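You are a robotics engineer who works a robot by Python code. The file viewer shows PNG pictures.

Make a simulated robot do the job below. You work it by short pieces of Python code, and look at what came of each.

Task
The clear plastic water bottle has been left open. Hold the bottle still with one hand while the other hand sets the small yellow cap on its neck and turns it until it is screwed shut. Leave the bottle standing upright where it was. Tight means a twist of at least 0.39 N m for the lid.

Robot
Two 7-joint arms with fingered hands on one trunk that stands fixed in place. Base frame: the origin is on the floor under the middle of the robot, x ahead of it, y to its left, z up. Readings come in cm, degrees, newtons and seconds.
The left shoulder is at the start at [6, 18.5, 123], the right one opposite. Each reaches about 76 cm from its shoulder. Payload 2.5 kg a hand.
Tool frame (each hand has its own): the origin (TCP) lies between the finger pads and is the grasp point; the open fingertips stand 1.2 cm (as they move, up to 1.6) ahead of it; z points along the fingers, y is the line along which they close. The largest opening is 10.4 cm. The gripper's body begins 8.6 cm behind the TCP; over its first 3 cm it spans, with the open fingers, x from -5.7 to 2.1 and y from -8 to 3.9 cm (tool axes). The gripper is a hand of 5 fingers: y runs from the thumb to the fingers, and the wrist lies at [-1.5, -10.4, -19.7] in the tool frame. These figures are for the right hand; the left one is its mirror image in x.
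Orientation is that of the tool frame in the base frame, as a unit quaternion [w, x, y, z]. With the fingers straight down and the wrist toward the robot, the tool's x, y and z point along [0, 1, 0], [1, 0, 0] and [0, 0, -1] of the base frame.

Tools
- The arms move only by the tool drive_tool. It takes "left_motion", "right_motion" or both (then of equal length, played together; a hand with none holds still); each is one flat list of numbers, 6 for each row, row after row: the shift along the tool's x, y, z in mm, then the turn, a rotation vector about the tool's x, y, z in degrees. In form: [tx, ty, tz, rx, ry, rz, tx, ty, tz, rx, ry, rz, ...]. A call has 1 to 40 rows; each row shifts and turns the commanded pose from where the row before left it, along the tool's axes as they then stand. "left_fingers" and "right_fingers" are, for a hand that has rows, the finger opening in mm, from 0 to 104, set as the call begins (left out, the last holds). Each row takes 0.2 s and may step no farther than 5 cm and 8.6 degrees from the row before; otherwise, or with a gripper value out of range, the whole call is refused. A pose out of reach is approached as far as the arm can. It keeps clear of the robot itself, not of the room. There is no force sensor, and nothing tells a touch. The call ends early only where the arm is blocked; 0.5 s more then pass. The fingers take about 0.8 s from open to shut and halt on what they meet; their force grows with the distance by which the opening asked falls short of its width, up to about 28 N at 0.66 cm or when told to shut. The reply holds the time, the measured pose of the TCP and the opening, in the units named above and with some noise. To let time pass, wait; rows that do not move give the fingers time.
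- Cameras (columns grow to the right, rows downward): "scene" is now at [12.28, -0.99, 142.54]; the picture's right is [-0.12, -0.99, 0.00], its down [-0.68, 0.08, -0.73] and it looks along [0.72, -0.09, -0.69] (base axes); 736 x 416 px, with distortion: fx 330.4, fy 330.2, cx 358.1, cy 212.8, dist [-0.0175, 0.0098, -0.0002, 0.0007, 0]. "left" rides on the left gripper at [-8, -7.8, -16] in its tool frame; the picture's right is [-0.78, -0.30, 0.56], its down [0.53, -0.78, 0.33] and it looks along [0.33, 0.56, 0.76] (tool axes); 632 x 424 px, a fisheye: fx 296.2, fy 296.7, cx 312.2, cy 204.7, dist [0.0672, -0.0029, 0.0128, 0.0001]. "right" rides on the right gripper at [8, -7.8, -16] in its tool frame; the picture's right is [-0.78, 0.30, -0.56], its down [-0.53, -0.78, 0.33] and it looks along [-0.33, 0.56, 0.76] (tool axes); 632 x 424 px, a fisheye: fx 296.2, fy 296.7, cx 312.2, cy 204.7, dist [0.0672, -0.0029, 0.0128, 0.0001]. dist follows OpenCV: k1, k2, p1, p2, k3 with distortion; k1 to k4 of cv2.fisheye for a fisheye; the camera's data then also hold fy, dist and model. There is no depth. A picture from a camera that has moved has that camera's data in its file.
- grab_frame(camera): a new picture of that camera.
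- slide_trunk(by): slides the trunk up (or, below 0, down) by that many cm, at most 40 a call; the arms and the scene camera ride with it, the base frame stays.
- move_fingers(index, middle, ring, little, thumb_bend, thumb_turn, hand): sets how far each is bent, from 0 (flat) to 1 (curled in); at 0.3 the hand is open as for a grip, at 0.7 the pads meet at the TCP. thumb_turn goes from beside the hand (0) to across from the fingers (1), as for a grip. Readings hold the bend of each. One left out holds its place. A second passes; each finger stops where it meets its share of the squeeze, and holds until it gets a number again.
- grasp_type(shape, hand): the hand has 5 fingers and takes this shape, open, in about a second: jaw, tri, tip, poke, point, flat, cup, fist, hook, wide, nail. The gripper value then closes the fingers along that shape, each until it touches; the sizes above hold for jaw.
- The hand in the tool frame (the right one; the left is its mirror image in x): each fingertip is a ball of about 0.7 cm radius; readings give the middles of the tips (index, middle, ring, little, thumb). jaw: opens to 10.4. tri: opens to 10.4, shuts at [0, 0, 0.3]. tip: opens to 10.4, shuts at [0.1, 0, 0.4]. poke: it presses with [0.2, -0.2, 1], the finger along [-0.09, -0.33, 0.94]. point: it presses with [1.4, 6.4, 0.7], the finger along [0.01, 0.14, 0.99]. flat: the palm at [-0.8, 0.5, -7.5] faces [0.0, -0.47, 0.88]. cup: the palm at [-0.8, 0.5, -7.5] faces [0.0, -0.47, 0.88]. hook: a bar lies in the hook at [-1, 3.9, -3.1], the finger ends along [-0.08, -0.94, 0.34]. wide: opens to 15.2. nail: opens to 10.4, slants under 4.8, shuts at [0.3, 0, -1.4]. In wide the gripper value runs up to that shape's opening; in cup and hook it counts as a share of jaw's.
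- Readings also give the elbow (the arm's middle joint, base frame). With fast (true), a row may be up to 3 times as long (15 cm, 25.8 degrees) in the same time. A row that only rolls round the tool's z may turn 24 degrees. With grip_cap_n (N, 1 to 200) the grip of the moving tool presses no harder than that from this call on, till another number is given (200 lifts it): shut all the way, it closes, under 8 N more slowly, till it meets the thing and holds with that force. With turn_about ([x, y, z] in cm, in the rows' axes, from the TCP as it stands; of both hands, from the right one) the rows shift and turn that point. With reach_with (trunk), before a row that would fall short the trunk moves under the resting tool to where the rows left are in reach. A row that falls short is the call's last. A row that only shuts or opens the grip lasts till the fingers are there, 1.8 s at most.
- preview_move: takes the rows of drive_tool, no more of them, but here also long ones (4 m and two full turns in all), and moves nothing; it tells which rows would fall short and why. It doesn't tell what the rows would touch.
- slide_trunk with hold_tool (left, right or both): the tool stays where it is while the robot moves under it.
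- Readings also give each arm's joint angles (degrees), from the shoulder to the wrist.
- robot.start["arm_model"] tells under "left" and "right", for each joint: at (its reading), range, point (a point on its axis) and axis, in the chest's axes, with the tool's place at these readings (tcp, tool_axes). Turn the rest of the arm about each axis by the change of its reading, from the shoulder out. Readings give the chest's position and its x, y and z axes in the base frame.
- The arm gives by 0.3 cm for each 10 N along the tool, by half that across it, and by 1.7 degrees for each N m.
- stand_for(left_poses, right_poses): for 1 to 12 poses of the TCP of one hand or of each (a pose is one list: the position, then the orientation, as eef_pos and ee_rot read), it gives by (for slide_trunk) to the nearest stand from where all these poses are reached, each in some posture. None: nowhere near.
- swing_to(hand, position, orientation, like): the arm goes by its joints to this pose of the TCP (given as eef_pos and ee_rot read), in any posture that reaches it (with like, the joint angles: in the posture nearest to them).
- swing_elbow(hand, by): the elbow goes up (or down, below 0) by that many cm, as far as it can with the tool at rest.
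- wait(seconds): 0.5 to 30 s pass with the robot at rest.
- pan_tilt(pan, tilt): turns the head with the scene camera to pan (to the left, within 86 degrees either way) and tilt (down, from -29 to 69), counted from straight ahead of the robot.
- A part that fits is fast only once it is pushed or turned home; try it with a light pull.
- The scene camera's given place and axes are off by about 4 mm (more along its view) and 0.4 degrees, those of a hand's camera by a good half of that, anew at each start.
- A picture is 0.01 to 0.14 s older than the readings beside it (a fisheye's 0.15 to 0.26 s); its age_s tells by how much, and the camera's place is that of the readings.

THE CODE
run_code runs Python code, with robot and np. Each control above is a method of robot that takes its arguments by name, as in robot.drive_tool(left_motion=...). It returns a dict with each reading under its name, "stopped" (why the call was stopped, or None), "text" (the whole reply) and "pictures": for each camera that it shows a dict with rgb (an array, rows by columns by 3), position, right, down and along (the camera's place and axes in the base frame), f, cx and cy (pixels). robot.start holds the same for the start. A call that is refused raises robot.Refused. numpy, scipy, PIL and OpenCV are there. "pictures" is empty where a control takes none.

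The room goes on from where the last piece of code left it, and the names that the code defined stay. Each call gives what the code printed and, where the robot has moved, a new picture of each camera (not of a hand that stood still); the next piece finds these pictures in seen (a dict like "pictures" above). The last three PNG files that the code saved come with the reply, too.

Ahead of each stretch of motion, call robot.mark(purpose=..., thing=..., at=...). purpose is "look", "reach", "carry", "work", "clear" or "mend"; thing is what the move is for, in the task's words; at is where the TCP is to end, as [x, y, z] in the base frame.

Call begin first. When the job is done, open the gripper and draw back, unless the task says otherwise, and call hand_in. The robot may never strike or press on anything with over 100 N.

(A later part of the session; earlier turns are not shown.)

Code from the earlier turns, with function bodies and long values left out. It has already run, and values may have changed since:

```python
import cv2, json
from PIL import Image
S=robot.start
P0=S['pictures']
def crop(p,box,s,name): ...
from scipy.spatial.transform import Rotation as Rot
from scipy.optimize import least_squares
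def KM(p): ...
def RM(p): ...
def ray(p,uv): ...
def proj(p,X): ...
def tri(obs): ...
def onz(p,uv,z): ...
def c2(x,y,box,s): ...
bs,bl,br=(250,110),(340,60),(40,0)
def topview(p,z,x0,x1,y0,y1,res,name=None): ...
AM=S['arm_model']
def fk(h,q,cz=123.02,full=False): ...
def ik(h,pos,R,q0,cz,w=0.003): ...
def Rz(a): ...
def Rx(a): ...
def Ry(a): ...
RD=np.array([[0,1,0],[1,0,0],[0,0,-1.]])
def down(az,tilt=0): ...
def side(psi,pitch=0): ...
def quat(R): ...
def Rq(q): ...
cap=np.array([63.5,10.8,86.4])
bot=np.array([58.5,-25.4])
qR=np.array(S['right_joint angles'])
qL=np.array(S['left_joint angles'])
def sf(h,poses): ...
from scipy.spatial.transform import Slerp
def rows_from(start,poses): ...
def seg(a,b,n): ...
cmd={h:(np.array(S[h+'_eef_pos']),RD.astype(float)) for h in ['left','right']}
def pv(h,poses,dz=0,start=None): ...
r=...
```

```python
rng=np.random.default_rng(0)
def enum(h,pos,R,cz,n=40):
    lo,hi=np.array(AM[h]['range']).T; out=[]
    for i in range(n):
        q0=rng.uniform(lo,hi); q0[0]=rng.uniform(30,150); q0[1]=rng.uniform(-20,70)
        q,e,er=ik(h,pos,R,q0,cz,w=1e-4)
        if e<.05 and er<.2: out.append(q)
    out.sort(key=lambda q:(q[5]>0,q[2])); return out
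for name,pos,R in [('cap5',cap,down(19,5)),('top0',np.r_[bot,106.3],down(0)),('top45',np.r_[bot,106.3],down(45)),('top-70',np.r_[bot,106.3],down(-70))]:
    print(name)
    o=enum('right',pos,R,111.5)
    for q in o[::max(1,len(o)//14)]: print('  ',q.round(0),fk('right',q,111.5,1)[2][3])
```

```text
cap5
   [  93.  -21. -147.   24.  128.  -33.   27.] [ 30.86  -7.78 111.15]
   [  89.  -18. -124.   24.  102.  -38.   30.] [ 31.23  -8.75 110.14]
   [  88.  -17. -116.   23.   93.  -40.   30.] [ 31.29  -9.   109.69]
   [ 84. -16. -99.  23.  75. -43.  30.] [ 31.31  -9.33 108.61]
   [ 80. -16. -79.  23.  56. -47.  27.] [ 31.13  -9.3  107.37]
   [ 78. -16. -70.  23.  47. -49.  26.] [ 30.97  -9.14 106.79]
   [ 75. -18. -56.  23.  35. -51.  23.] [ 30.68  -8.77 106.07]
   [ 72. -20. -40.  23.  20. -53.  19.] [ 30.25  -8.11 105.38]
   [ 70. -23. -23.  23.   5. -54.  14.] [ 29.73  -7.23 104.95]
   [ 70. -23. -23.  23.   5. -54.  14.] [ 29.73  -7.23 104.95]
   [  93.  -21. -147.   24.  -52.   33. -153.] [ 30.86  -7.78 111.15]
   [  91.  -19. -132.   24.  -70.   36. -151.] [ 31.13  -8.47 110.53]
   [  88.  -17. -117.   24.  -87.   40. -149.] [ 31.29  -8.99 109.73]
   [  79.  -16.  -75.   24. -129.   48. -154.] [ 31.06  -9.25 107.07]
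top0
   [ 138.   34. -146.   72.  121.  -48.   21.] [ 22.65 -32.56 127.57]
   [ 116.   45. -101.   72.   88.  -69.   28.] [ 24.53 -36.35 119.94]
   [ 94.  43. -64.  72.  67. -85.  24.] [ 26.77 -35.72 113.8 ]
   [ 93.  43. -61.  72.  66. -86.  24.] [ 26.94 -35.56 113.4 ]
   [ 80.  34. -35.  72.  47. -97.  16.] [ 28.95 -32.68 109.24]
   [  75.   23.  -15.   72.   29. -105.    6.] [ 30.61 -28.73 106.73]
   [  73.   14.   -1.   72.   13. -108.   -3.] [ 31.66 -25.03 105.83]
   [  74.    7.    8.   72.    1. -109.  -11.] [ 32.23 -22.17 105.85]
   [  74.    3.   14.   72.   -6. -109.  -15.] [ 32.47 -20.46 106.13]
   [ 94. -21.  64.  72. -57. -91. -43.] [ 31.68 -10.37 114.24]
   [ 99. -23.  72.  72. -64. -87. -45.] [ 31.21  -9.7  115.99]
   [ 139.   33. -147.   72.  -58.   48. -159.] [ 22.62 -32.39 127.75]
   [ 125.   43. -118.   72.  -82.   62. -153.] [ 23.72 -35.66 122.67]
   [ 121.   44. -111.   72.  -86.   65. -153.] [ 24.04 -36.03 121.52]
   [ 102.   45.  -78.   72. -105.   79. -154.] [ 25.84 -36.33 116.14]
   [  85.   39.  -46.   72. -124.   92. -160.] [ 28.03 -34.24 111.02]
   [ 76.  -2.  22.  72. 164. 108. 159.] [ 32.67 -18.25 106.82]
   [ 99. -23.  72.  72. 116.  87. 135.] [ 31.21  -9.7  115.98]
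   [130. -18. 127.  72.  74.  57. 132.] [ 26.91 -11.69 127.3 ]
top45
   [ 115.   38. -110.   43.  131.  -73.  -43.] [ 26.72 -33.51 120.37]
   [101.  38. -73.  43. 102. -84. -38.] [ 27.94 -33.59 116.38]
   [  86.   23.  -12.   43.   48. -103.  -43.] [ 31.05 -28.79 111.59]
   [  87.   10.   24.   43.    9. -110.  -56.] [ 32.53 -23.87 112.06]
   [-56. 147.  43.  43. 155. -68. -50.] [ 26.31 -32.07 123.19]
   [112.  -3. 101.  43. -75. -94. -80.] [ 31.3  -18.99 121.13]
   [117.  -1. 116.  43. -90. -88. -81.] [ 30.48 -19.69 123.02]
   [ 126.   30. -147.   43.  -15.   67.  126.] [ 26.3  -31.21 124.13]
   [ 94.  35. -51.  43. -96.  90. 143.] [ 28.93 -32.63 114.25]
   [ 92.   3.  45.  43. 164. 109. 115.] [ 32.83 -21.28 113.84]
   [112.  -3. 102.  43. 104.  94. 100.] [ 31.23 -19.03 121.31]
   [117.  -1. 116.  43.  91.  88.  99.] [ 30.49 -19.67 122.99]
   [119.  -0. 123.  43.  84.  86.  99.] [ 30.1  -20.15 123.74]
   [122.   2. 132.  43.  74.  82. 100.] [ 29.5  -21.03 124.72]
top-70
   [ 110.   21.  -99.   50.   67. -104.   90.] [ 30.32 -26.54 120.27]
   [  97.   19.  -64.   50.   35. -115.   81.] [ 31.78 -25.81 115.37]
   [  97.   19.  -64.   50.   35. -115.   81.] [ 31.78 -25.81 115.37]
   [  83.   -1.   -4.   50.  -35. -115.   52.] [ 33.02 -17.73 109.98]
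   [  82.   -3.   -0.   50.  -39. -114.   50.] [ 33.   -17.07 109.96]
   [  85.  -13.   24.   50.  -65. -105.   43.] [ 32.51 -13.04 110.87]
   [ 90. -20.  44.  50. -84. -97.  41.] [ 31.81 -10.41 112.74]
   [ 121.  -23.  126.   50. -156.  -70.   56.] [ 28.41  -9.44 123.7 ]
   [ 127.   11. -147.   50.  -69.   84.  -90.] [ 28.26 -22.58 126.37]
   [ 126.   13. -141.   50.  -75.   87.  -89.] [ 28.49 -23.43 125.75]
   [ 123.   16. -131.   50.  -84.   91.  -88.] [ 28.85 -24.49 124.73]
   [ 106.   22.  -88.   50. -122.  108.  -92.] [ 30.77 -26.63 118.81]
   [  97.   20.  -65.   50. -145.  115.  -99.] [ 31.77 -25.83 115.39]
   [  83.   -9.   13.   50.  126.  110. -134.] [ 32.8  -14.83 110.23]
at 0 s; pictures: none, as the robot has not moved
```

```python
cz=111.5; dz=123-cz
for wp in [[(np.array([40,-22,cz-28.]),down(5,30))],[(np.array([40,-25,cz-18.]),down(5,40))],[(np.array([38,-15,cz-15.]),down(5,20))],[(np.array([35,-20,cz-30.]),down(0,0))],[(np.array([42,-10,cz-10.]),down(10,45))]]:
    r=pv('right',wp+[(cap+[-5,-3,4],down(19,5)),(cap,down(19,5))],dz=dz); print(wp[0][0],r['text'].split('\n')[0][:200])
# joint-linear swings
for nm,q0 in [('same',[100,20,-100,75,-85,65,-150]),('flip',[100,20,-90,75,80,-65,28])]:
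    tgt=np.array([48,-10,cz-12.]); q1,e,er=ik('right',tgt,down(12,8),np.array(q0,float),cz); print(nm,q1,e,er)
    for s in np.linspace(0,1,9):
        p,R,pts=fk('right',qR+(q1-qR)*s,cz,1); cam=p+R@[8,-7.8,-16]
        print('   ',p,'z',R[:,2],'elb',pts[3],'wr',pts[5],'wall',round((99-p[0]+p[1])/2**.5,1))
```

```text
[ 40.  -22.   83.5] right hand would fall short: row 1, 2, 3 (row 1: joint 4 at its end (1 is at the shoulder); short by 13.3 cm and 15.0 degrees; another posture of the arm reaches the last pose; with reach_with the rob
[ 40.  -25.   93.5] right hand would fall short: row 1, 2 (row 1: joint 4 at its end (1 is at the shoulder); short by 8.0 cm and 20.0 degrees; another posture of the arm reaches the last pose; with reach_with the robot l
[ 38.  -15.   96.5] right hand would fall short: row 1, 2, 3 (row 1: joint 4 at its end (1 is at the shoulder); short by 9.1 cm and 9.0 degrees; another posture of the arm reaches the last pose; with reach_with the robot
[ 35.  -20.   81.5] every row is in reach
[ 42.  -10.  101.5] right hand would fall short: row 1, 2, 3 (row 1: joint 4 at its end (1 is at the shoulder); short by 13.1 cm and 26.0 degrees; another posture of the arm reaches the last pose; with reach_with the rob
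same [ 106.05   49.49  -95.15  118.77 -117.11   68.26 -115.57] 0.0020398354085857436 0.013974879151268504
    [ 36.72 -31.17 108.29] z [ 0.  0. -1.] elb [  5.6  -44.85 117.72] wr [ 26.25 -32.66 127.99] wall 22.0
    [ 38.17 -30.98 106.07] z [ 0.02  0.11 -0.99] elb [  6.38 -45.39 114.61] wr [ 27.28 -34.09 125.36] wall 21.1
    [ 40.   -29.31 104.02] z [ 0.03  0.2  -0.98] elb [  8.17 -45.49 111.99] wr [ 28.9  -33.99 122.86] wall 21.0
    [ 41.96 -26.39 102.39] z [ 0.03  0.27 -0.96] elb [ 10.74 -45.12 110.16] wr [ 30.86 -32.42 120.84] wall 21.7
    [ 43.78 -22.63 101.27] z [ 0.03  0.29 -0.96] elb [ 13.82 -44.33 109.34] wr [ 32.8  -29.59 119.47] wall 23.0
    [ 45.24 -18.56 100.57] z [ 0.03  0.28 -0.96] elb [ 17.05 -43.15 109.62] wr [ 34.36 -25.87 118.69] wall 24.9
    [ 46.3  -14.74 100.11] z [ 0.04  0.23 -0.97] elb [ 20.09 -41.62 111.  ] wr [ 35.31 -21.73 118.29] wall 26.8
    [ 47.13 -11.73  99.74] z [ 0.07  0.15 -0.99] elb [ 22.62 -39.79 113.39] wr [ 35.64 -17.67 117.99] wall 28.4
    [ 48.  -10.   99.5] z [ 0.14  0.03 -0.99] elb [ 24.36 -37.74 116.59] wr [ 35.52 -14.19 117.58] wall 29.0
flip [ 99.56  49.59 -87.58 118.75  61.19 -72.07  62.26] 0.0019183181614761452 0.011597071355785771
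    [ 36.72 -31.17 108.29] z [ 0.  0. -1.] elb [  5.6  -44.85 117.72] wr [ 26.25 -32.66 127.99] wall 22.0
    [ 38.41 -20.25 111.79] z [ 0.03  0.72 -0.69] elb [  6.4  -45.39 114.64] wr [ 27.27 -34.05 125.42] wall 28.5
    [ 39.79 -14.66 120.56] z [0.05 1.   0.04] elb [  8.14 -45.49 112.  ] wr [ 28.83 -34.   122.97] wall 31.5
    [ 42.92 -15.3  128.24] z [0.22 0.7  0.68] elb [ 10.63 -45.14 110.06] wr [ 30.73 -32.57 120.94] wall 28.8
    [ 48.38 -17.98 129.99] z [0.59 0.18 0.79] elb [ 13.62 -44.36 109.03] wr [ 32.64 -29.92 119.51] wall 23.1
    [ 53.94 -18.07 125.23] z [ 0.93 -0.11  0.35] elb [ 16.82 -43.19 109.  ] wr [ 34.23 -26.35 118.67] wall 19.1
    [ 56.28 -14.8  116.54] z [ 0.95 -0.1  -0.3 ] elb [ 19.93 -41.67 110.  ] wr [ 35.26 -22.24 118.23] wall 19.7
    [ 53.92 -11.01 107.12] z [ 0.61  0.   -0.79] elb [ 22.66 -39.84 111.96] wr [ 35.66 -18.04 117.95] wall 24.1
    [ 48.  -10.   99.5] z [ 0.14  0.03 -0.99] elb [ 24.75 -37.77 114.73] wr [ 35.52 -14.19 117.58] wall 29.0
at 0 s; pictures: scene
```

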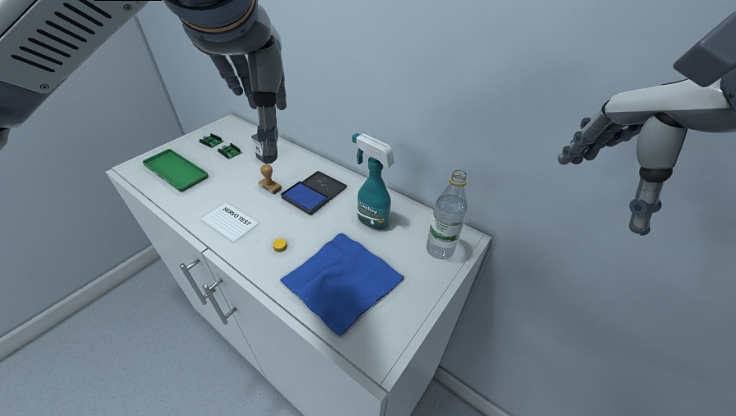

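```python
W0=(np.array([35,-20,93.]),down(0,0))
for cz in [108,110,111,112,114]:
    dz=123-cz; res=[]
    for tilt in [2,3,4,5,6,8]:
        r=pv('right',[W0,(cap+[-4,-2,4+dz],down(19,tilt)),(cap+[0,0,dz],down(19,tilt))]); t=r['text'].split('\n')[0]
        res.append((tilt,'ok' if 'every' in t else t[28:120]))
    print(cz,res)
dz=12
for W in [(40,-20,104),(42,-16,104),(45,-10,104),(42,-16,100),(45,-10,100),(48,-5,100),(40,-20,100),(38,-22,106),(45,-10,96)]:
    r=pv('right',[(np.array(W,float),down(8,0)),(cap+[-4,-2,4+dz],down(19,5)),(cap+[0,0,dz],down(19,5))]); print(W,r['text'].split('\n')[0][:120])
r=pv('left',[(np.array([47,31,112.]),side(-45)),(np.array([54,-14,107.]),side(-66)),(np.r_[bot,106.5],side(-68))]); print(r['text'])
```

```text
108 [(2, ' row 2, 3 (row 2: the arm would meet the other arm; short by 2.9 cm and 1.0 degrees; no clea'), (3, ' row 2, 3 (row 2: the arm would meet the other arm; short by 2.6 cm and 1.0 degrees; no clea'), (4, ' row 2, 3 (row 2: the arm would meet the other arm; short by 2.2 cm and 1.0 degrees; the las'), (5, ' row 2, 3 (row 2: the arm would meet the other arm; short by 1.8 cm and 1.0 degrees; the las'), (6, ' row 2, 3 (row 2: the arm would meet the other arm; short by 1.3 cm and 1.0 degrees; the las'), (8, ' row 2, 3 (row 2: the arm would meet the other arm; short by 0.3 cm and 0.0 degrees; another')]
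110 [(2, ' row 2, 3 (row 2: the arm would meet the other arm; short by 1.5 cm and 1.0 degrees; no clea'), (3, ' row 2, 3 (row 2: the arm would meet the other arm; short by 1.1 cm and 1.0 degrees; another'), (4, ' row 2, 3 (row 2: the arm would meet the other arm; short by 0.5 cm and 0.0 degrees; another'), (5, 'ok'), (6, 'ok'), (8, 'ok')]
111 [(2, ' row 2, 3 (row 2: the arm would meet the other arm; short by 0.6 cm and 0.0 degrees; no clea'), (3, 'ok'), (4, 'ok'), (5, 'ok'), (6, 'ok'), (8, 'ok')]
112 [(2, ' row 3 (row 3: joint 2 at its end (1 is at the shoulder); short by 0.4 cm and 0.0 degrees; n'), (3, 'ok'), (4, 'ok'), (5, 'ok'), (6, 'ok'), (8, 'ok')]
114 [(2, ' row 3 (row 3: joint 2 at its end (1 is at the shoulder); short by 0.8 cm and 0.0 degrees; n'), (3, ' row 3 (row 3: joint 2 at its end (1 is at the shoulder); short by 0.4 cm and 0.0 degrees; n'), (4, 'ok'), (5, 'ok'), (6, 'ok'), (8, 'ok')]
(40, -20, 104) right hand would fall short: row 2, 3 (row 2: joint 1, 2 at its end (1 is at the shoulder); short by 17.8 cm and 6.0 deg
(42, -16, 104) right hand would fall short: row 2, 3 (row 2: joint 1, 2 at its end (1 is at the shoulder); short by 18.0 cm and 7.0 deg
(45, -10, 104) right hand would fall short: row 2, 3 (row 2: joint 1, 2 at its end (1 is at the shoulder); short by 18.4 cm and 9.0 deg
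(42, -16, 100) right hand would fall short: row 2, 3 (row 2: joint 1, 2 at its end (1 is at the shoulder); short by 19.1 cm and 8.0 deg
(45, -10, 100) right hand would fall short: row 2, 3 (row 2: joint 1, 2 at its end (1 is at the shoulder); short by 20.0 cm and 10.0 de
(48, -5, 100) right hand would fall short: row 1, 2, 3 (row 1: joint 1, 2 at its end (1 is at the shoulder); short by 2.4 cm and 0.0 d
(40, -20, 100) right hand would fall short: row 2, 3 (row 2: joint 1, 2 at its end (1 is at the shoulder); short by 18.7 cm and 6.0 deg
(38, -22, 106) right hand would fall short: row 2, 3 (row 2: joint 1, 2 at its end (1 is at the shoulder); short by 17.5 cm and 6.0 deg
(45, -10, 96) right hand would fall short: row 2, 3 (row 2: joint 1, 2 at its end (1 is at the shoulder); short by 23.4 cm and 12.0 de
left hand would fall short: row 1, 2, 3 (row 1: joint 3, 7 at its end (1 is at the shoulder); short by 2.4 cm and 8.0 degrees; another posture of the arm reaches the last pose; with reach_with the robot looks for a place from which the rows are in reach)
left fingertips at the last pose, as now bent (base frame): [[64.0, -23.5, 107.1], [64.1, -23.5, 105.4], [64.1, -23.1, 103.7], [63.1, -21.5, 102.2], [53.1, -27.8, 106.5]]
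at 0 s; pictures: scene
```

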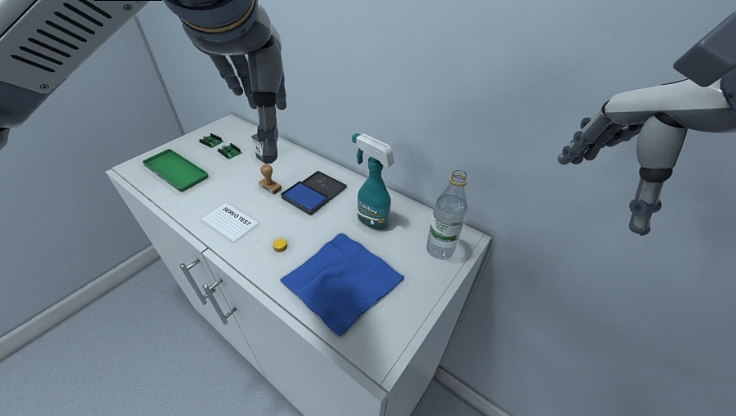

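```python
cz=110.5
gL=(np.r_[bot,94.5],side(-66))
o=enum('left',*gL,cz,40)
for q in o[::2]: print('  ',q.round(0),fk('left',q,cz,1)[2][3])
qg,_,_=ik('left',*gL,np.array([45,-18,-55,52,125,25,-10.]),cz); print(qg)
pre=(gL[0]-10*gL[1][:,2],gL[1])
for sb in [(np.array([50,31,102.]),side(-15)),(np.array([50,33,104.]),side(0,10)),(np.array([48,29,102.]),side(-30))]:
    q=qg.copy()
    for p,R in seg(gL,pre,2)+seg(pre,sb,6):
        q,e,er=ik('left',p,R,q,cz); print(p,q.round(0),round(e,2),fk('left',q,cz,1)[2][3])
    print('swing')
    for s in np.linspace(0,1,6):
        p,R,pts=fk('left',qL+(q-qL)*s,cz,1); print('    ',p,R[:,2],pts[3],pts[5])
```

```text
[  88.  -23. -140.   52.   -7.  -50. -127.] [ 30.27   6.76 108.12]
   [  87.  -22. -137.   52.   -9.  -50. -128.] [ 30.4    7.09 107.79]
   [  56.  -13.  -76.   52.  -46.  -34. -172.] [27.63 10.56 96.29]
   [  56.  -13.  -76.   52.  -46.  -34. -172.] [27.63 10.56 96.29]
   [ 44. -18. -53.  52. -57. -24. 172.] [24.44  8.57 93.35]
   [ 39. -23. -40.  52. -62. -17. 161.] [22.44  6.76 92.49]
   [ 39. -23. -40.  52. -62. -17. 161.] [22.44  6.76 92.49]
   [  77.  -15. -116.   52.  157.   47.   36.] [ 30.77   9.71 104.02]
   [ 56. -13. -77.  52. 134.  34.   9.] [27.8  10.63 96.52]
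   [ 40. -21. -44.  52. 119.  19. -15.] [23.03  7.33 92.67]
   [ 39. -23. -40.  52. 118.  17. -19.] [22.44  6.75 92.49]
   [ 39. -23. -40.  52. 118.  17. -19.] [22.44  6.75 92.49]
[ 44.76 -17.85 -54.23  52.32 123.11  24.28  -7.33]
[ 56.47 -20.83  94.5 ] [ 41.  -5. -59.  72. 137.  30. -17.] 0.0 [24.22 14.39 90.9 ]
[ 54.43 -16.26  94.5 ] [ 37.   6. -60.  87. 142.  33. -20.] 0.0 [23.22 19.48 89.64]
[53.69 -8.39 95.75] [ 32.  16. -57. 103. 144.  43. -23.] 0.0 [21.03 24.42 88.78]
[52.96 -0.51 97.  ] [ 27.  26. -52. 114. 145.  51. -24.] 0.0 [18.56 28.77 88.83]
[52.22  7.37 98.25] [ 22.  35. -46. 123. 146.  57. -23.] 0.0 [15.99 32.81 89.81]
[51.48 15.25 99.5 ] [ 17.  45. -38. 129. 148.  61. -19.] 0.0 [13.38 36.6  91.78]
[ 50.74  23.12 100.75] [ 11.  55. -28. 132. 151.  64. -14.] 0.0 [10.78 40.04 94.81]
[ 50.  31. 102.] [  2.  66. -17. 131. 155.  66.  -6.] 0.0 [ 8.38 42.83 98.87]
swing
     [ 47.28   4.48 111.3 ] [-0.  0. -1.] [ 30.78  27.15 117.14] [ 36.86   5.95 131.04]
     [ 44.13  -4.12 107.84] [-0.21 -0.49 -0.85] [ 29.92  31.04 108.68] [ 39.8   11.68 123.08]
     [ 42.7   -5.1  112.87] [-0.25 -0.89 -0.38] [ 25.91  34.66 101.82] [ 39.78  16.97 115.04]
     [ 46.76   3.22 117.13] [ 0.06 -0.99  0.14] [19.93 37.89 97.73] [ 37.16  21.35 108.19]
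     [ 51.62  17.13 113.25] [ 0.6  -0.73  0.32] [13.56 40.64 96.88] [ 32.94  24.43 103.32]
     [ 50.  31. 102.] [ 0.97 -0.26  0.  ] [ 8.38 42.83 98.87] [ 28.24  26.02 100.5 ]
[ 56.47 -20.83  94.5 ] [ 41.  -5. -59.  72. 137.  30. -17.] 0.0 [24.22 14.39 90.9 ]
[ 54.43 -16.26  94.5 ] [ 37.   6. -60.  87. 142.  33. -20.] 0.0 [23.22 19.48 89.64]
[53.69 -8.05 96.08] [ 33.  15. -57. 104. 146.  48. -26.] 0.0 [21.27 24.09 88.86]
[52.96  0.16 97.67] [ 29.  23. -52. 117. 148.  61. -29.] 0.0 [19.33 27.76 88.83]
[52.22  8.37 99.25] [ 26.  31. -45. 126. 150.  72. -32.] 0.0 [17.66 30.99 89.51]
[ 51.48  16.58 100.83] [ 23.  38. -38. 132. 153.  80. -33.] 0.0 [16.24 34.02 90.82]
[ 50.74  24.79 102.42] [ 21.  45. -28. 134. 158.  87. -33.] 0.0 [14.9  36.83 92.68]
[ 50.  33. 104.] [ 20.  51. -19. 132. 163.  91. -33.] 0.0 [13.62 39.19 94.8 ]
swing
     [ 47.28   4.48 111.3 ] [-0.  0. -1.] [ 30.78  27.15 117.14] [ 36.86   5.95 131.04]
     [ 42.66  -7.14 111.25] [-0.16 -0.51 -0.84] [ 30.58  29.84 110.08] [ 38.54  10.   125.02]
     [ 40.05  -8.23 121.13] [-0.21 -0.93 -0.3 ] [ 28.21  32.42 103.75] [ 38.56  13.99 119.02]
     [ 45.46   2.92 128.15] [ 0.14 -0.93  0.34] [24.13 34.87 98.84] [ 36.96  17.59 113.56]
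     [ 52.61  19.56 121.56] [ 0.74 -0.51  0.44] [19.   37.14 95.79] [ 34.05  20.52 109.11]
     [ 50.  33. 104.] [ 0.98  0.   -0.17] [13.62 39.19 94.8 ] [ 30.31  22.56 105.95]
[ 56.47 -20.83  94.5 ] [ 41.  -5. -59.  72. 137.  30. -17.] 0.0 [24.22 14.39 90.9 ]
[ 54.43 -16.26  94.5 ] [ 37.   6. -60.  87. 142.  33. -20.] 0.0 [23.22 19.48 89.64]
[53.36 -8.72 95.75] [ 33.  18. -58. 103. 146.  41. -23.] 0.0 [21.26 25.04 89.12]
[52.29 -1.18 97.  ] [ 29.  29. -53. 115. 148.  46. -23.] 0.0 [18.72 30.15 89.64]
[51.22  6.37 98.25] [ 23.  41. -47. 125. 150.  49. -20.] 0.0 [15.71 35.   91.36]
[50.14 13.91 99.5 ] [ 16.  54. -38. 131. 151.  51. -13.] 0.0 [12.3  39.51 94.63]
[ 49.07  21.46 100.75] [  7.  69. -29. 134. 150.  51.   0.] 0.0 [  8.97  43.43 100.38]
[ 48.  29. 102.] [  6.  93. -34. 133. 146.  56.  27.] 0.0 [  7.63  45.52 110.85]
swing
     [ 47.28   4.48 111.3 ] [-0.  0. -1.] [ 30.78  27.15 117.14] [ 36.86   5.95 131.04]
     [ 46.11  -0.04 105.54] [-0.19 -0.48 -0.86] [ 28.68  33.2  109.03] [ 40.41  13.91 122.07]
     [ 45.1    0.13 106.31] [-0.21 -0.85 -0.48] [ 23.07  38.36 103.62] [ 39.69  20.71 113.22]
     [ 46.97   6.47 108.2 ] [ 0.05 -1.   -0.07] [ 16.05  42.28 102.36] [ 35.84  25.79 106.41]
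     [ 49.26  17.19 106.74] [ 0.49 -0.86  0.12] [ 10.2   44.72 105.24] [ 30.67  28.84 102.33]
     [ 48.  29. 102.] [ 0.87 -0.5  -0.  ] [  7.63  45.52 110.85] [ 25.69  29.81 100.5 ]
at 0 s; pictures: none, as the robot has not moved
```

```python
dz=123-110
up=np.array([0,0,dz])
def mid(R0,R1,s): return Slerp([0,1],Rot.from_matrix([R0,R1]))(s).as_matrix()
for psi in [-62,-70]:
 gL=(np.r_[bot,94.5],side(psi)); pre=(gL[0]-10*gL[1][:,2],gL[1])
 for P in [(50,31,104),(52,30,100),(48,32,108)]:
  for nm,R in [('down',down(0)),('d15',down(0,30)),('mid',mid(down(0),side(-30),.5)),('mid0',mid(down(0),side(0),.6)),('s0',side(0)),('s-15',side(-15)),('s-30',side(-30)),('s0p',side(0,25))]:
    r=pv('left',[(np.array(P)+up,R),(pre[0]+up,pre[1]),(gL[0]+up,gL[1])]); print(psi,P,nm,r['text'].split('\n')[0][:130])
```

```text
-62 (50, 31, 104) down left hand would fall short: row 3 (row 3: the arm would meet the robot's body; short by 1.2 cm and 0.0 degrees; another posture of
-62 (50, 31, 104) d15 left hand would fall short: row 3 (row 3: the arm would meet the robot's body; short by 1.2 cm and 0.0 degrees; another posture of
-62 (50, 31, 104) mid left hand would fall short: row 3 (row 3: the arm would meet the robot's body; short by 1.1 cm and 0.0 degrees; another posture of
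-62 (50, 31, 104) mid0 left hand would fall short: row 3 (row 3: the arm would meet the robot's body; short by 1.0 cm and 0.0 degrees; another posture of
-62 (50, 31, 104) s0 left hand would fall short: row 3 (row 3: the arm would meet the robot's body; short by 1.1 cm and 0.0 degrees; another posture of
-62 (50, 31, 104) s-15 left hand would fall short: row 3 (row 3: the arm would meet the robot's body; short by 1.0 cm and 0.0 degrees; another posture of
-62 (50, 31, 104) s-30 left hand would fall short: row 3 (row 3: the arm would meet the robot's body; short by 1.8 cm and 0.0 degrees; another posture of
-62 (50, 31, 104) s0p left hand would fall short: row 3 (row 3: the arm would meet the robot's body; short by 1.0 cm and 0.0 degrees; another posture of
-62 (52, 30, 100) down left hand would fall short: row 3 (row 3: the arm would meet the robot's body; short by 1.2 cm and 0.0 degrees; another posture of
-62 (52, 30, 100) d15 left hand would fall short: row 3 (row 3: the arm would meet the robot's body; short by 1.2 cm and 0.0 degrees; another posture of
-62 (52, 30, 100) mid left hand would fall short: row 3 (row 3: the arm would meet the robot's body; short by 1.1 cm and 0.0 degrees; another posture of
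-62 (52, 30, 100) mid0 left hand would fall short: row 3 (row 3: the arm would meet the robot's body; short by 1.0 cm and 0.0 degrees; another posture of
-62 (52, 30, 100) s0 left hand would fall short: row 3 (row 3: the arm would meet the robot's body; short by 1.1 cm and 0.0 degrees; another posture of
-62 (52, 30, 100) s-15 left hand would fall short: row 3 (row 3: the arm would meet the robot's body; short by 0.9 cm and 0.0 degrees; another posture of
-62 (52, 30, 100) s-30 left hand would fall short: row 3 (row 3: the arm would meet the robot's body; short by 0.9 cm and 0.0 degrees; another posture of
-62 (52, 30, 100) s0p left hand would fall short: row 3 (row 3: the arm would meet the robot's body; short by 1.0 cm and 0.0 degrees; another posture of
-62 (48, 32, 108) down left hand would fall short: row 3 (row 3: the arm would meet the robot's body; short by 1.2 cm and 0.0 degrees; another posture of
-62 (48, 32, 108) d15 left hand would fall short: row 3 (row 3: the arm would meet the robot's body; short by 1.2 cm and 0.0 degrees; another posture of
-62 (48, 32, 108) mid left hand would fall short: row 3 (row 3: the arm would meet the robot's body; short by 1.1 cm and 0.0 degrees; another posture of
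-62 (48, 32, 108) mid0 left hand would fall short: row 3 (row 3: the arm would meet the robot's body; short by 1.1 cm and 0.0 degrees; another posture of
-62 (48, 32, 108) s0 left hand would fall short: row 3 (row 3: the arm would meet the robot's body; short by 1.1 cm and 0.0 degrees; another posture of
-62 (48, 32, 108) s-15 left hand would fall short: row 1, 2, 3 (row 1: joint 7 at its end (1 is at the shoulder); short by 2.9 cm and 12.0 degrees; anoth
-62 (48, 32, 108) s-30 left hand would fall short: row 3 (row 3: the arm would meet the robot's body; short by 1.3 cm and 0.0 degrees; another posture of
-62 (48, 32, 108) s0p left hand would fall short: row 3 (row 3: the arm would meet the robot's body; short by 1.0 cm and 0.0 degrees; another posture of
-70 (50, 31, 104) down every row is in reach
-70 (50, 31, 104) d15 every row is in reach
-70 (50, 31, 104) mid every row is in reach
-70 (50, 31, 104) mid0 every row is in reach
-70 (50, 31, 104) s0 every row is in reach
-70 (50, 31, 104) s-15 every row is in reach
-70 (50, 31, 104) s-30 left hand would fall short: row 3 (row 3: the arm would meet the robot's body; short by 3.3 cm and 0.0 degrees; another posture of
-70 (50, 31, 104) s0p every row is in reach
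-70 (52, 30, 100) down every row is in reach
-70 (52, 30, 100) d15 every row is in reach
-70 (52, 30, 100) mid every row is in reach
-70 (52, 30, 100) mid0 every row is in reach
-70 (52, 30, 100) s0 every row is in reach
-70 (52, 30, 100) s-15 every row is in reach
-70 (52, 30, 100) s-30 every row is in reach
-70 (52, 30, 100) s0p every row is in reach
-70 (48, 32, 108) down every row is in reach
-70 (48, 32, 108) d15 every row is in reach
-70 (48, 32, 108) mid every row is in reach
-70 (48, 32, 108) mid0 every row is in reach
-70 (48, 32, 108) s0 every row is in reach
-70 (48, 32, 108) s-15 left hand would fall short: row 1 (row 1: joint 7 at its end (1 is at the shoulder); short by 2.9 cm and 12.0 degrees; another pos
-70 (48, 32, 108) s-30 left hand would fall short: row 3 (row 3: the arm would meet the robot's body; short by 5.4 cm and 0.0 degrees; another posture of
-70 (48, 32, 108) s0p every row is in reach
at 0 s; pictures: scene
```

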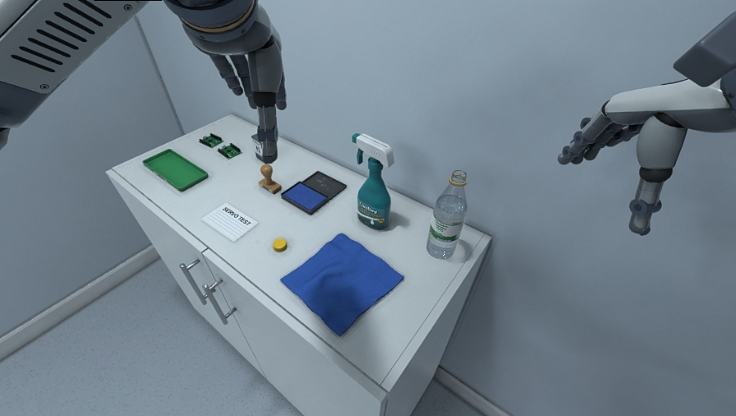

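```python
def circ(c,r,n=72,R=np.eye(3)):
    a=np.linspace(0,2*np.pi,n); return np.array(c)+np.c_[r*np.cos(a),r*np.sin(a),0*a]@R.T
def overlay(p,center,half,s,curves,name=None,col=(255,0,0)):
    u,v=proj(p,center)[0] if len(center)==3 else center
    x0,y0=int(round(u-half)),int(round(v-half))
    im=np.array(Image.fromarray(p['rgb']).crop((x0,y0,x0+2*half,y0+2*half)).resize((2*half*s,2*half*s),Image.BICUBIC))
    for c in curves:
        uv=(proj(p,c)-[x0,y0]+.5)*s-.5
        if len(uv)==1: cv2.circle(im,tuple(np.round(uv[0]).astype(int)),2,col,-1)
        else: cv2.polylines(im,[np.round(uv*16).astype(np.int32)],False,col,1,cv2.LINE_AA,4)
    if name: Image.fromarray(im).save(name)
    return im,(x0,y0)
def adj(p,d):
    q=dict(p); R=RM(p)@Rot.from_rotvec(np.radians(d[3:6])).as_matrix()
    q['position']=np.array(p['position'])+RM(p)@d[:3]; q['right'],q['down'],q['along']=R.T; return q
names=['scene','left','right']
obs={k:[c2(*v[0],bs,4),c2(*v[1],bl,4),c2(*v[2],br,4)] for k,v in pts.items()} if isinstance(pts,dict) else None
PT={'captop':[(119,535),(123,718),(198,244)],'mouth':[(837,260),(851,103),(917,481)],'clothNE':[(616,668),(724,640),(468,715)],
'clothSW':[(123,680),(213,880),(67,372)],'clothSE':[(361,905),(570,1040),(38,730)],'cornerBR':[(965,510),(982,226),(953,836)],'inkSE':[(243,418),(167,505),(420,233)],
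'lidNE':[(387,305),(234,275),(661,235)],'lidNW':[(274,244),(73,268),(637,114)]}
obs={k:[c2(*v[0],bs,4),c2(*v[1],bl,4),c2(*v[2],br,4)] for k,v in PT.items()}
X0=np.array([tri([(P0[n],o[i]) for i,n in enumerate(names)])[0] for o in obs.values()])
sig={'scene':[.3,.3,.5,.3,.3,.3],'left':[.18,.18,.3,.2,.2,.2],'right':[.18,.18,.3,.2,.2,.2]}
def f(x):
    r=[];X=x[18:].reshape(-1,3)
    for i,n in enumerate(names):
        d=x[6*i:6*i+6]; r+=list(d/sig[n]); r+=list(((proj(adj(P0[n],d),X)-np.array([o[i] for o in obs.values()]))/.5).ravel())
    return np.array(r)
r=least_squares(f,np.r_[np.zeros(18),X0.ravel()],loss='soft_l1'); D={n:r.x[6*i:6*i+6] for i,n in enumerate(names)}
print(D,r.cost); print(dict(zip(obs,r.x[18:].reshape(-1,3))))
A0={n:adj(P0[n],D[n]) for n in names}
Xs=dict(zip(obs,r.x[18:].reshape(-1,3))); m=Xs['mouth']; ct=Xs['captop']
cur=[circ(m,1.3),circ([m[0],m[1],85.3],3.2),circ([m[0],m[1],92],3.2),circ([m[0],m[1],98],3.2)]
Image.fromarray(np.hstack([overlay(A0[n],[m[0],m[1],96],56,5,cur)[0] for n in names])).save('a.png')
cur=[circ(ct,1.55),circ(ct-[0,0,1.3],1.55)]
Image.fromarray(np.hstack([overlay(A0[n],ct,14,16,cur)[0] for n in names])).save('b.png')
for cz in [106,108,110,112]:
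  up=np.array([0,0,123-cz]); res=[]
  for psi in [-66,-70,-74,-78,-82]:
    gL=(np.r_[bot,94.5],side(psi)); pre=(gL[0]-10*gL[1][:,2],gL[1])
    t=pv('left',[(np.array([52,31,101])+up,side(-5)),(pre[0]+up,pre[1]),(gL[0]+up+gL[1][:,2]*.7,gL[1])])['text']; res.append((psi,'ok' if 'every' in t else t.split('short by')[1][:8]))
  print(cz,res)
```

```text
{'scene': array([ 0.05,  0.16, -0.41, -0.11,  0.04,  0.02]), 'left': array([ 0.03, -0.04, -0.07, -0.1 ,  0.07,  0.03]), 'right': array([-0.04, -0.08,  0.04,  0.13,  0.09,  0.05])} 5.734082512497702
{'captop': array([63.5 , 10.86, 85.64]), 'mouth': array([ 58.44, -25.42, 105.75]), 'clothNE': array([ 51.41, -15.41,  85.1 ]), 'clothSW': array([54.04, 10.35, 84.84]), 'clothSE': array([40.07, -1.04, 85.17]), 'cornerBR': array([ 60.49, -38.59,  84.58]), 'inkSE': array([73.14,  3.75, 84.79]), 'lidNE': array([82.76, -6.28, 85.6 ]), 'lidNW': array([91.06,  1.25, 85.21])}
106 [(-66, 'ok'), (-70, 'ok'), (-74, 'ok'), (-78, 'ok'), (-82, 'ok')]
108 [(-66, 'ok'), (-70, 'ok'), (-74, 'ok'), (-78, 'ok'), (-82, 'ok')]
110 [(-66, ' 1.0 cm '), (-70, ' 0.5 cm '), (-74, 'ok'), (-78, 'ok'), (-82, 'ok')]
112 [(-66, ' 2.5 cm '), (-70, ' 1.9 cm '), (-74, ' 1.5 cm '), (-78, ' 1.8 cm '), (-82, ' 0.9 cm ')]
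at 0 s; pictures: scene, a.png, b.png
```

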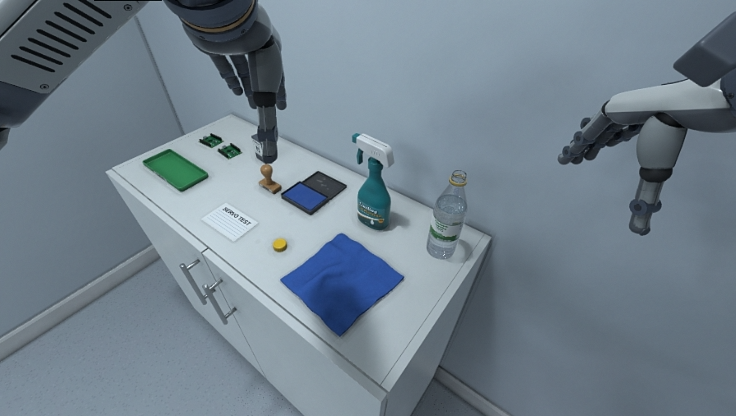

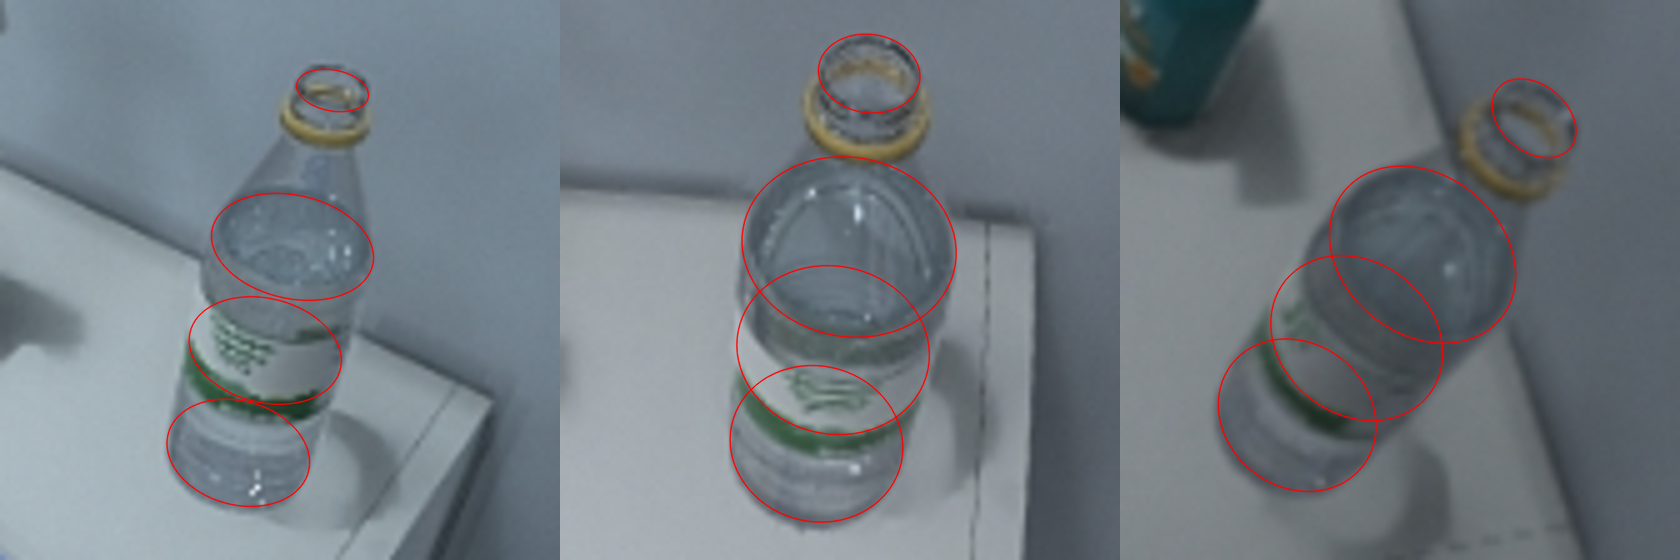

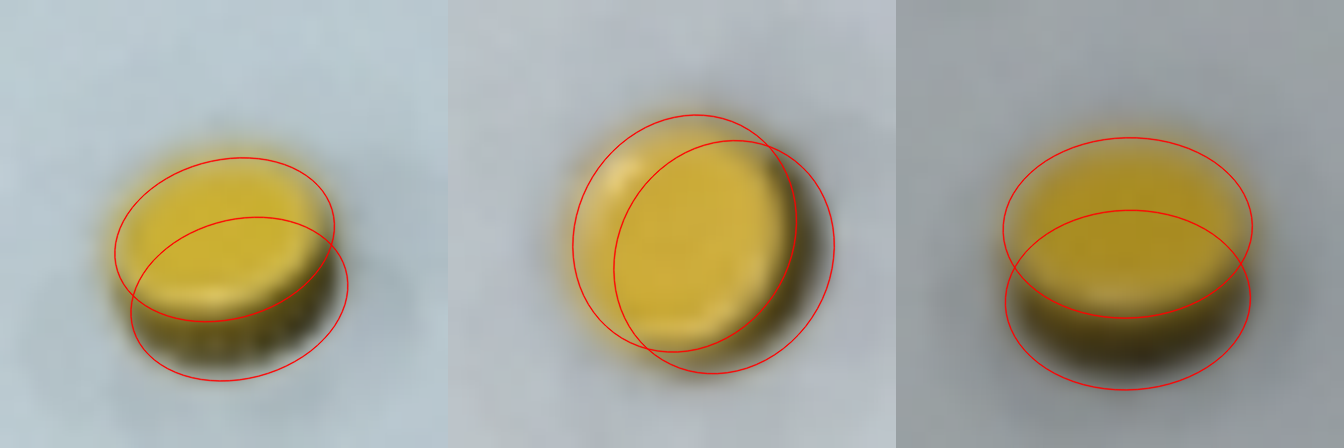

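```python
from scipy.interpolate import CubicSpline, PchipInterpolator
from scipy.spatial.transform import RotationSpline
def path(keys,n,ease=True,ts=None,rotw=0.35):
    P=np.array([k[0] for k in keys],float); Rs=Rot.from_matrix([k[1] for k in keys])
    if ts is None:
        d=[max(np.linalg.norm(P[i+1]-P[i]),rotw*np.degrees((Rs[i].inv()*Rs[i+1]).magnitude()),1e-3) for i in range(len(P)-1)]
        ts=np.r_[0,np.cumsum(d)]
    ts=np.array(ts,float)/ts[-1]
    u=np.arange(1,n+1)/n
    if ease:
        v=np.minimum(1,np.minimum(np.arange(1,n+1),np.arange(n,0,-1))/min(3,max(1,n/3))); u=np.cumsum(v)/v.sum()
    u=np.clip(u,0,1)
    pp=PchipInterpolator(ts,P)(u); rr=Slerp(ts,Rs)(u).as_matrix()
    return list(zip(pp,rr))
def mx(start,poses):
    r=np.array(rows_from(start,poses)).reshape(-1,6); return np.linalg.norm(r[:,:3],axis=1).max().round(1),np.linalg.norm(r[:,3:],axis=1).max().round(1)
def pv2(L=None,R=None):
    kw={}
    if L: kw['left_motion']=rows_from(cmd['left'],L)
    if R: kw['right_motion']=rows_from(cmd['right'],R)
    try: return robot.preview_move(**kw)['text']
    except robot.Refused as e: return 'REFUSED '+str(e)
n=20
Lp=path([cmd['left'],(np.array([52,31,117.]),side(-5))],n)
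for W in [(36,-21,96),(37,-22,100),(35,-24,100),(38,-19,95),(34,-22,103),(33,-24,105),(35,-20,93)]:
    Rp=path([cmd['right'],(np.array(W,float),down(3)),(np.array([58,6.5,93.]),down(19,4))],n)
    print(W,mx(cmd['left'],Lp),mx(cmd['right'],Rp),pv2(Lp,Rp).split('\n')[0][:200])
```

```text
(36, -21, 96) (np.float64(15.5), np.float64(6.5)) (np.float64(45.4), np.float64(1.6)) every row is in reach
(37, -22, 100) (np.float64(15.5), np.float64(6.5)) (np.float64(42.1), np.float64(1.5)) every row is in reach
(35, -24, 100) (np.float64(15.5), np.float64(6.5)) (np.float64(46.1), np.float64(1.4)) every row is in reach
(38, -19, 95) (np.float64(15.5), np.float64(6.5)) (np.float64(43.1), np.float64(1.7)) every row is in reach
(34, -22, 103) (np.float64(15.5), np.float64(6.5)) (np.float64(43.3), np.float64(1.4)) right hand would fall short: row 6, 7, 8 (row 6: joint 4 at its end (1 is at the shoulder); short by 2.4 cm and 0.0 degrees; another posture of the arm reaches the last pose; with reach_with the robot
(33, -24, 105) (np.float64(15.5), np.float64(6.5)) (np.float64(45.1), np.float64(1.3)) right hand would fall short: row 5, 6, 7, 8 (row 5: joint 4 at its end (1 is at the shoulder); short by 0.7 cm and 0.0 degrees; another posture of the arm reaches the last pose; with reach_with the ro
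(35, -20, 93) (np.float64(15.5), np.float64(6.5)) (np.float64(48.2), np.float64(1.7)) every row is in reach
at 0 s; pictures: scene
```

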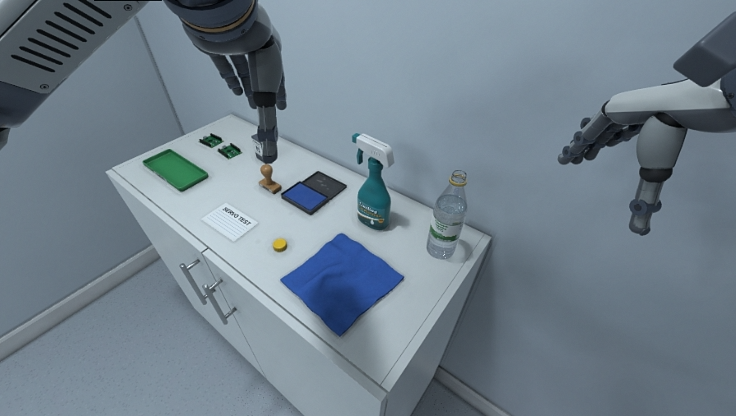

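```python
LOG=[]
def show(r,hs=('left','right')):
    print('stopped',r['stopped'],'t',r.get('clock'),'chest',r.get('chest position'))
    for h in hs:
        if h+'_eef_pos' not in r: continue
        p=np.array(r[h+'_eef_pos']); R=Rq(r[h+'_ee_rot'])
        print(h,p,'dp',p-cmd[h][0],'drot',np.degrees(Rot.from_matrix(R@cmd[h][1].T).as_rotvec()),'w',r[h+'_gripper_width'],'q',r[h+'_joint angles'],'elb',r[h+'_elbow'])
        print('   bend',r[h+'_bend'],'tips',r[h+'_fingertips'])
def drive(L=None,R=None,lf=None,rf=None,quiet=False,**kw):
    global last
    if L: kw['left_motion']=rows_from(cmd['left'],L)
    if R: kw['right_motion']=rows_from(cmd['right'],R)
    if lf is not None: kw['left_fingers']=lf
    if rf is not None: kw['right_fingers']=rf
    r=robot.drive_tool(**kw)
    if L: cmd['left']=(np.array(L[-1][0],float),L[-1][1])
    if R: cmd['right']=(np.array(R[-1][0],float),R[-1][1])
    last=r; LOG.append(r)
    if not quiet: show(r,[h for h,x in (('left',L),('right',R)) if x])
    return r
n=20
Lp=path([cmd['left'],(np.array([52,31,117.]),side(-5))],n)
Rp=path([cmd['right'],(np.array([36.5,-21.5,98.]),down(3)),(np.array([58,6.5,93.]),down(19,4))],n)
t=pv2(Lp,Rp); print(t)
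assert 'every row' in t
robot.mark(purpose='reach',thing='small yellow cap',at=[63.5,10.9,86.3])
r=robot.grasp_type(shape='tri',hand='right'); show(r,['right'])
r=drive(Lp,Rp,rf=56); print(r['text'])
```

```text
every row is in reach
left fingertips at the last pose, as now bent (base frame): [[52.8, 36.8, 117.6], [52.9, 36.9, 115.9], [52.5, 37.0, 114.2], [50.6, 36.9, 112.7], [51.7, 25.1, 117.0]]
right fingertips at the last pose, as now bent (base frame): [[63.3, 9.0, 93.2], [63.9, 7.4, 93.1], [64.4, 5.8, 93.5], [64.6, 4.3, 95.4], [52.4, 4.6, 92.5]]
stopped None t 0.9 chest [-0.01, 0.06, 123.02]
right [ 36.72 -31.19 119.7 ] dp [0.   0.   0.01] drot [0. 0. 0.] w 10.19 q [22.1, 101.9, 10.4, 120.8, -82.5, 80.0, -147.3] elb [5.66, -45.07, 129.33]
   bend [0.31, 0.3, 0.93, 0.92, 0.3, 0.97] tips [[0.87, 5.84, 0.21], [-0.87, 5.89, 0.43], [-2.47, -0.65, -5.21], [-3.64, -0.9, -5.6], [0.01, -5.91, 0.21]]
stopped None t 5.4 chest [-0.01, 0.05, 123.07]
left [ 51.98  31.1  117.06] dp [-0.02  0.1   0.06] drot [-0.   -0.08 -0.02] w 10.37 q [35.0, 64.0, -45.7, 128.0, -20.9, -85.8, 173.1] elb [14.49, 42.32, 113.13]
   bend [0.3, 0.3, 0.3, 0.3, 0.3, 0.97] tips [[-0.6, 5.76, 0.27], [1.16, 5.88, 0.43], [2.77, 5.96, -0.01], [4.23, 5.65, -1.88], [-0.01, -5.86, 0.22]]
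right [57.96  6.46 92.93] dp [-0.04 -0.04 -0.07] drot [-0.18  0.02  0.15] w 5.52 q [66.9, 5.6, -75.8, 63.9, -142.8, 58.2, -135.8] elb [31.06, -19.23, 112.88]
   bend [0.48, 0.48, 0.95, 0.96, 0.49, 1.0] tips [[0.87, 3.5, 0.34], [-0.8, 3.5, 0.42], [-2.49, -0.65, -5.52], [-3.77, -0.83, -6.26], [-0.07, -3.61, 0.28]]
clock: 5.4
left_eef_pos: [51.98, 31.1, 117.06]
left_ee_rot: [0.707, 0.031, 0.706, -0.031]
left_gripper_width: 10.37
left_shape: jaw
left_bend: [0.3, 0.3, 0.3, 0.3, 0.3, 0.97]
left_fingertips: [[-0.6, 5.76, 0.27], [1.16, 5.88, 0.43], [2.77, 5.96, -0.01], [4.23, 5.65, -1.88], [-0.01, -5.86, 0.22]]
left_joint angles: [35.0, 64.0, -45.7, 128.0, -20.9, -85.8, 173.1]
left_elbow: [14.49, 42.32, 113.13]
right_eef_pos: [57.96, 6.46, 92.93]
right_ee_rot: [0.021, 0.579, 0.814, 0.027]
right_gripper_width: 5.52
right_shape: tri
right_bend: [0.48, 0.48, 0.95, 0.96, 0.49, 1.0]
right_fingertips: [[0.87, 3.5, 0.34], [-0.8, 3.5, 0.42], [-2.49, -0.65, -5.52], [-3.77, -0.83, -6.26], [-0.07, -3.61, 0.28]]
right_joint angles: [66.9, 5.6, -75.8, 63.9, -142.8, 58.2, -135.8]
right_elbow: [31.06, -19.23, 112.88]
left joints allow a turn about the tool's z of: [170.0, -100.0]
right joints allow a turn about the tool's z of: [50.0, -20.0]
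trunk travel left (down, up): [-62.5, 31.5]
chest position: [-0.01, 0.05, 123.07]
chest axes: [[1.0, 0.0, 0.0], [0.0, 1.0, 0.0001], [0.0, -0.0001, 1.0]]
head pan, tilt: [-6.8, 43.4]
at 5 s; pictures: scene, right, left
```

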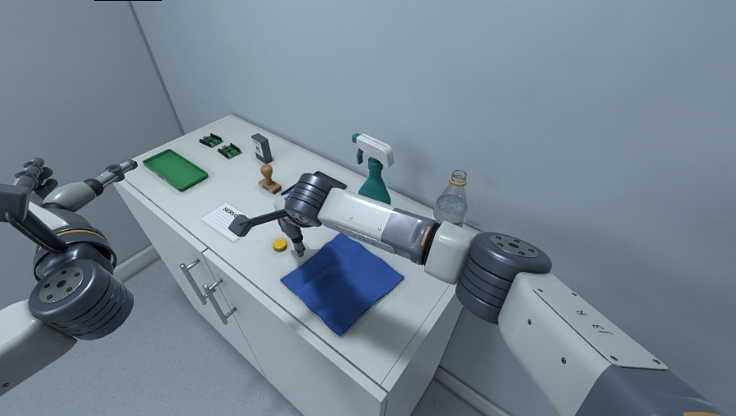

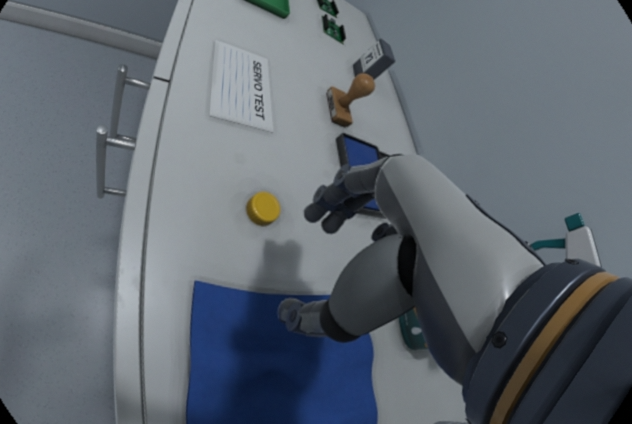

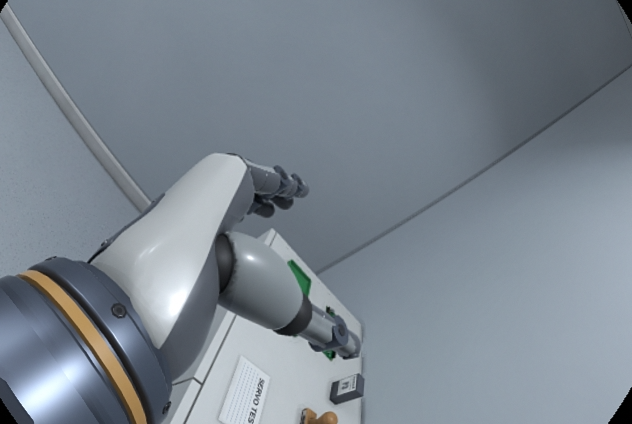

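```python
P1=dict(seen); R1=last
r=robot.slide_trunk(by=-15,hold_tool='right')
dzz=r['chest position'][2]-R1['chest position'][2]
cmd['left']=(cmd['left'][0]+[0,0,-15],cmd['left'][1]); show(r); last=r
def grab(c):
    r=robot.grab_frame(camera=c); return r['pictures'][c]
def avg(c,n=4):
    ps=[grab(c) for i in range(n)]; p=dict(ps[-1])
    p['rgb']=np.mean([q['rgb'].astype(float) for q in ps],0).round().astype(np.uint8)
    for k in ['position','right','down','along']: p[k]=np.mean([q[k] for q in ps],0)
    return p
P2={c:avg(c) for c in ['right','scene']}
ct=Xs['captop']
cur=[circ(ct,1.5),circ(ct-[0,0,1.15],1.5)]
a=overlay(adj(P2['right'],D['right']),ct,28,14,cur)[0]; b=overlay(adj(P2['right'],D['right']),ct,28,14,[])[0]
Image.fromarray(np.hstack([a,b])).save('a.png')
crop(P2['right'],(170,0,450,360),3,'b.png')
print(P2['right']['position'],P1['right']['position'])
```

```text
stopped None t 8.3 chest [-0.01, 0.07, 108.01]
left [ 52.04  31.06 102.07] dp [0.04 0.06 0.07] drot [ 0.    0.   -0.03] w 10.37 q [34.2, 63.6, -44.6, 128.0, -20.9, -85.5, 172.4] elb [14.79, 42.11, 97.74]
   bend [0.3, 0.3, 0.3, 0.3, 0.3, 0.97] tips [[-0.6, 5.76, 0.27], [1.16, 5.88, 0.43], [2.77, 5.96, -0.01], [4.23, 5.65, -1.88], [-0.01, -5.86, 0.22]]
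right [57.88  6.47 92.99] dp [-0.12 -0.03 -0.01] drot [-0.02  0.05  0.06] w 5.52 q [82.1, 5.9, -67.8, 69.4, -131.6, 75.0, -140.0] elb [32.74, -19.28, 105.4]
   bend [0.48, 0.48, 0.95, 0.96, 0.49, 1.0] tips [[0.87, 3.5, 0.34], [-0.8, 3.5, 0.42], [-2.49, -0.65, -5.52], [-3.77, -0.83, -6.26], [-0.07, -3.61, 0.28]]
[ 46.85  11.33 108.44] [ 46.84  11.2  108.33]
at 8 s; pictures: scene, left, a.png, b.png
```

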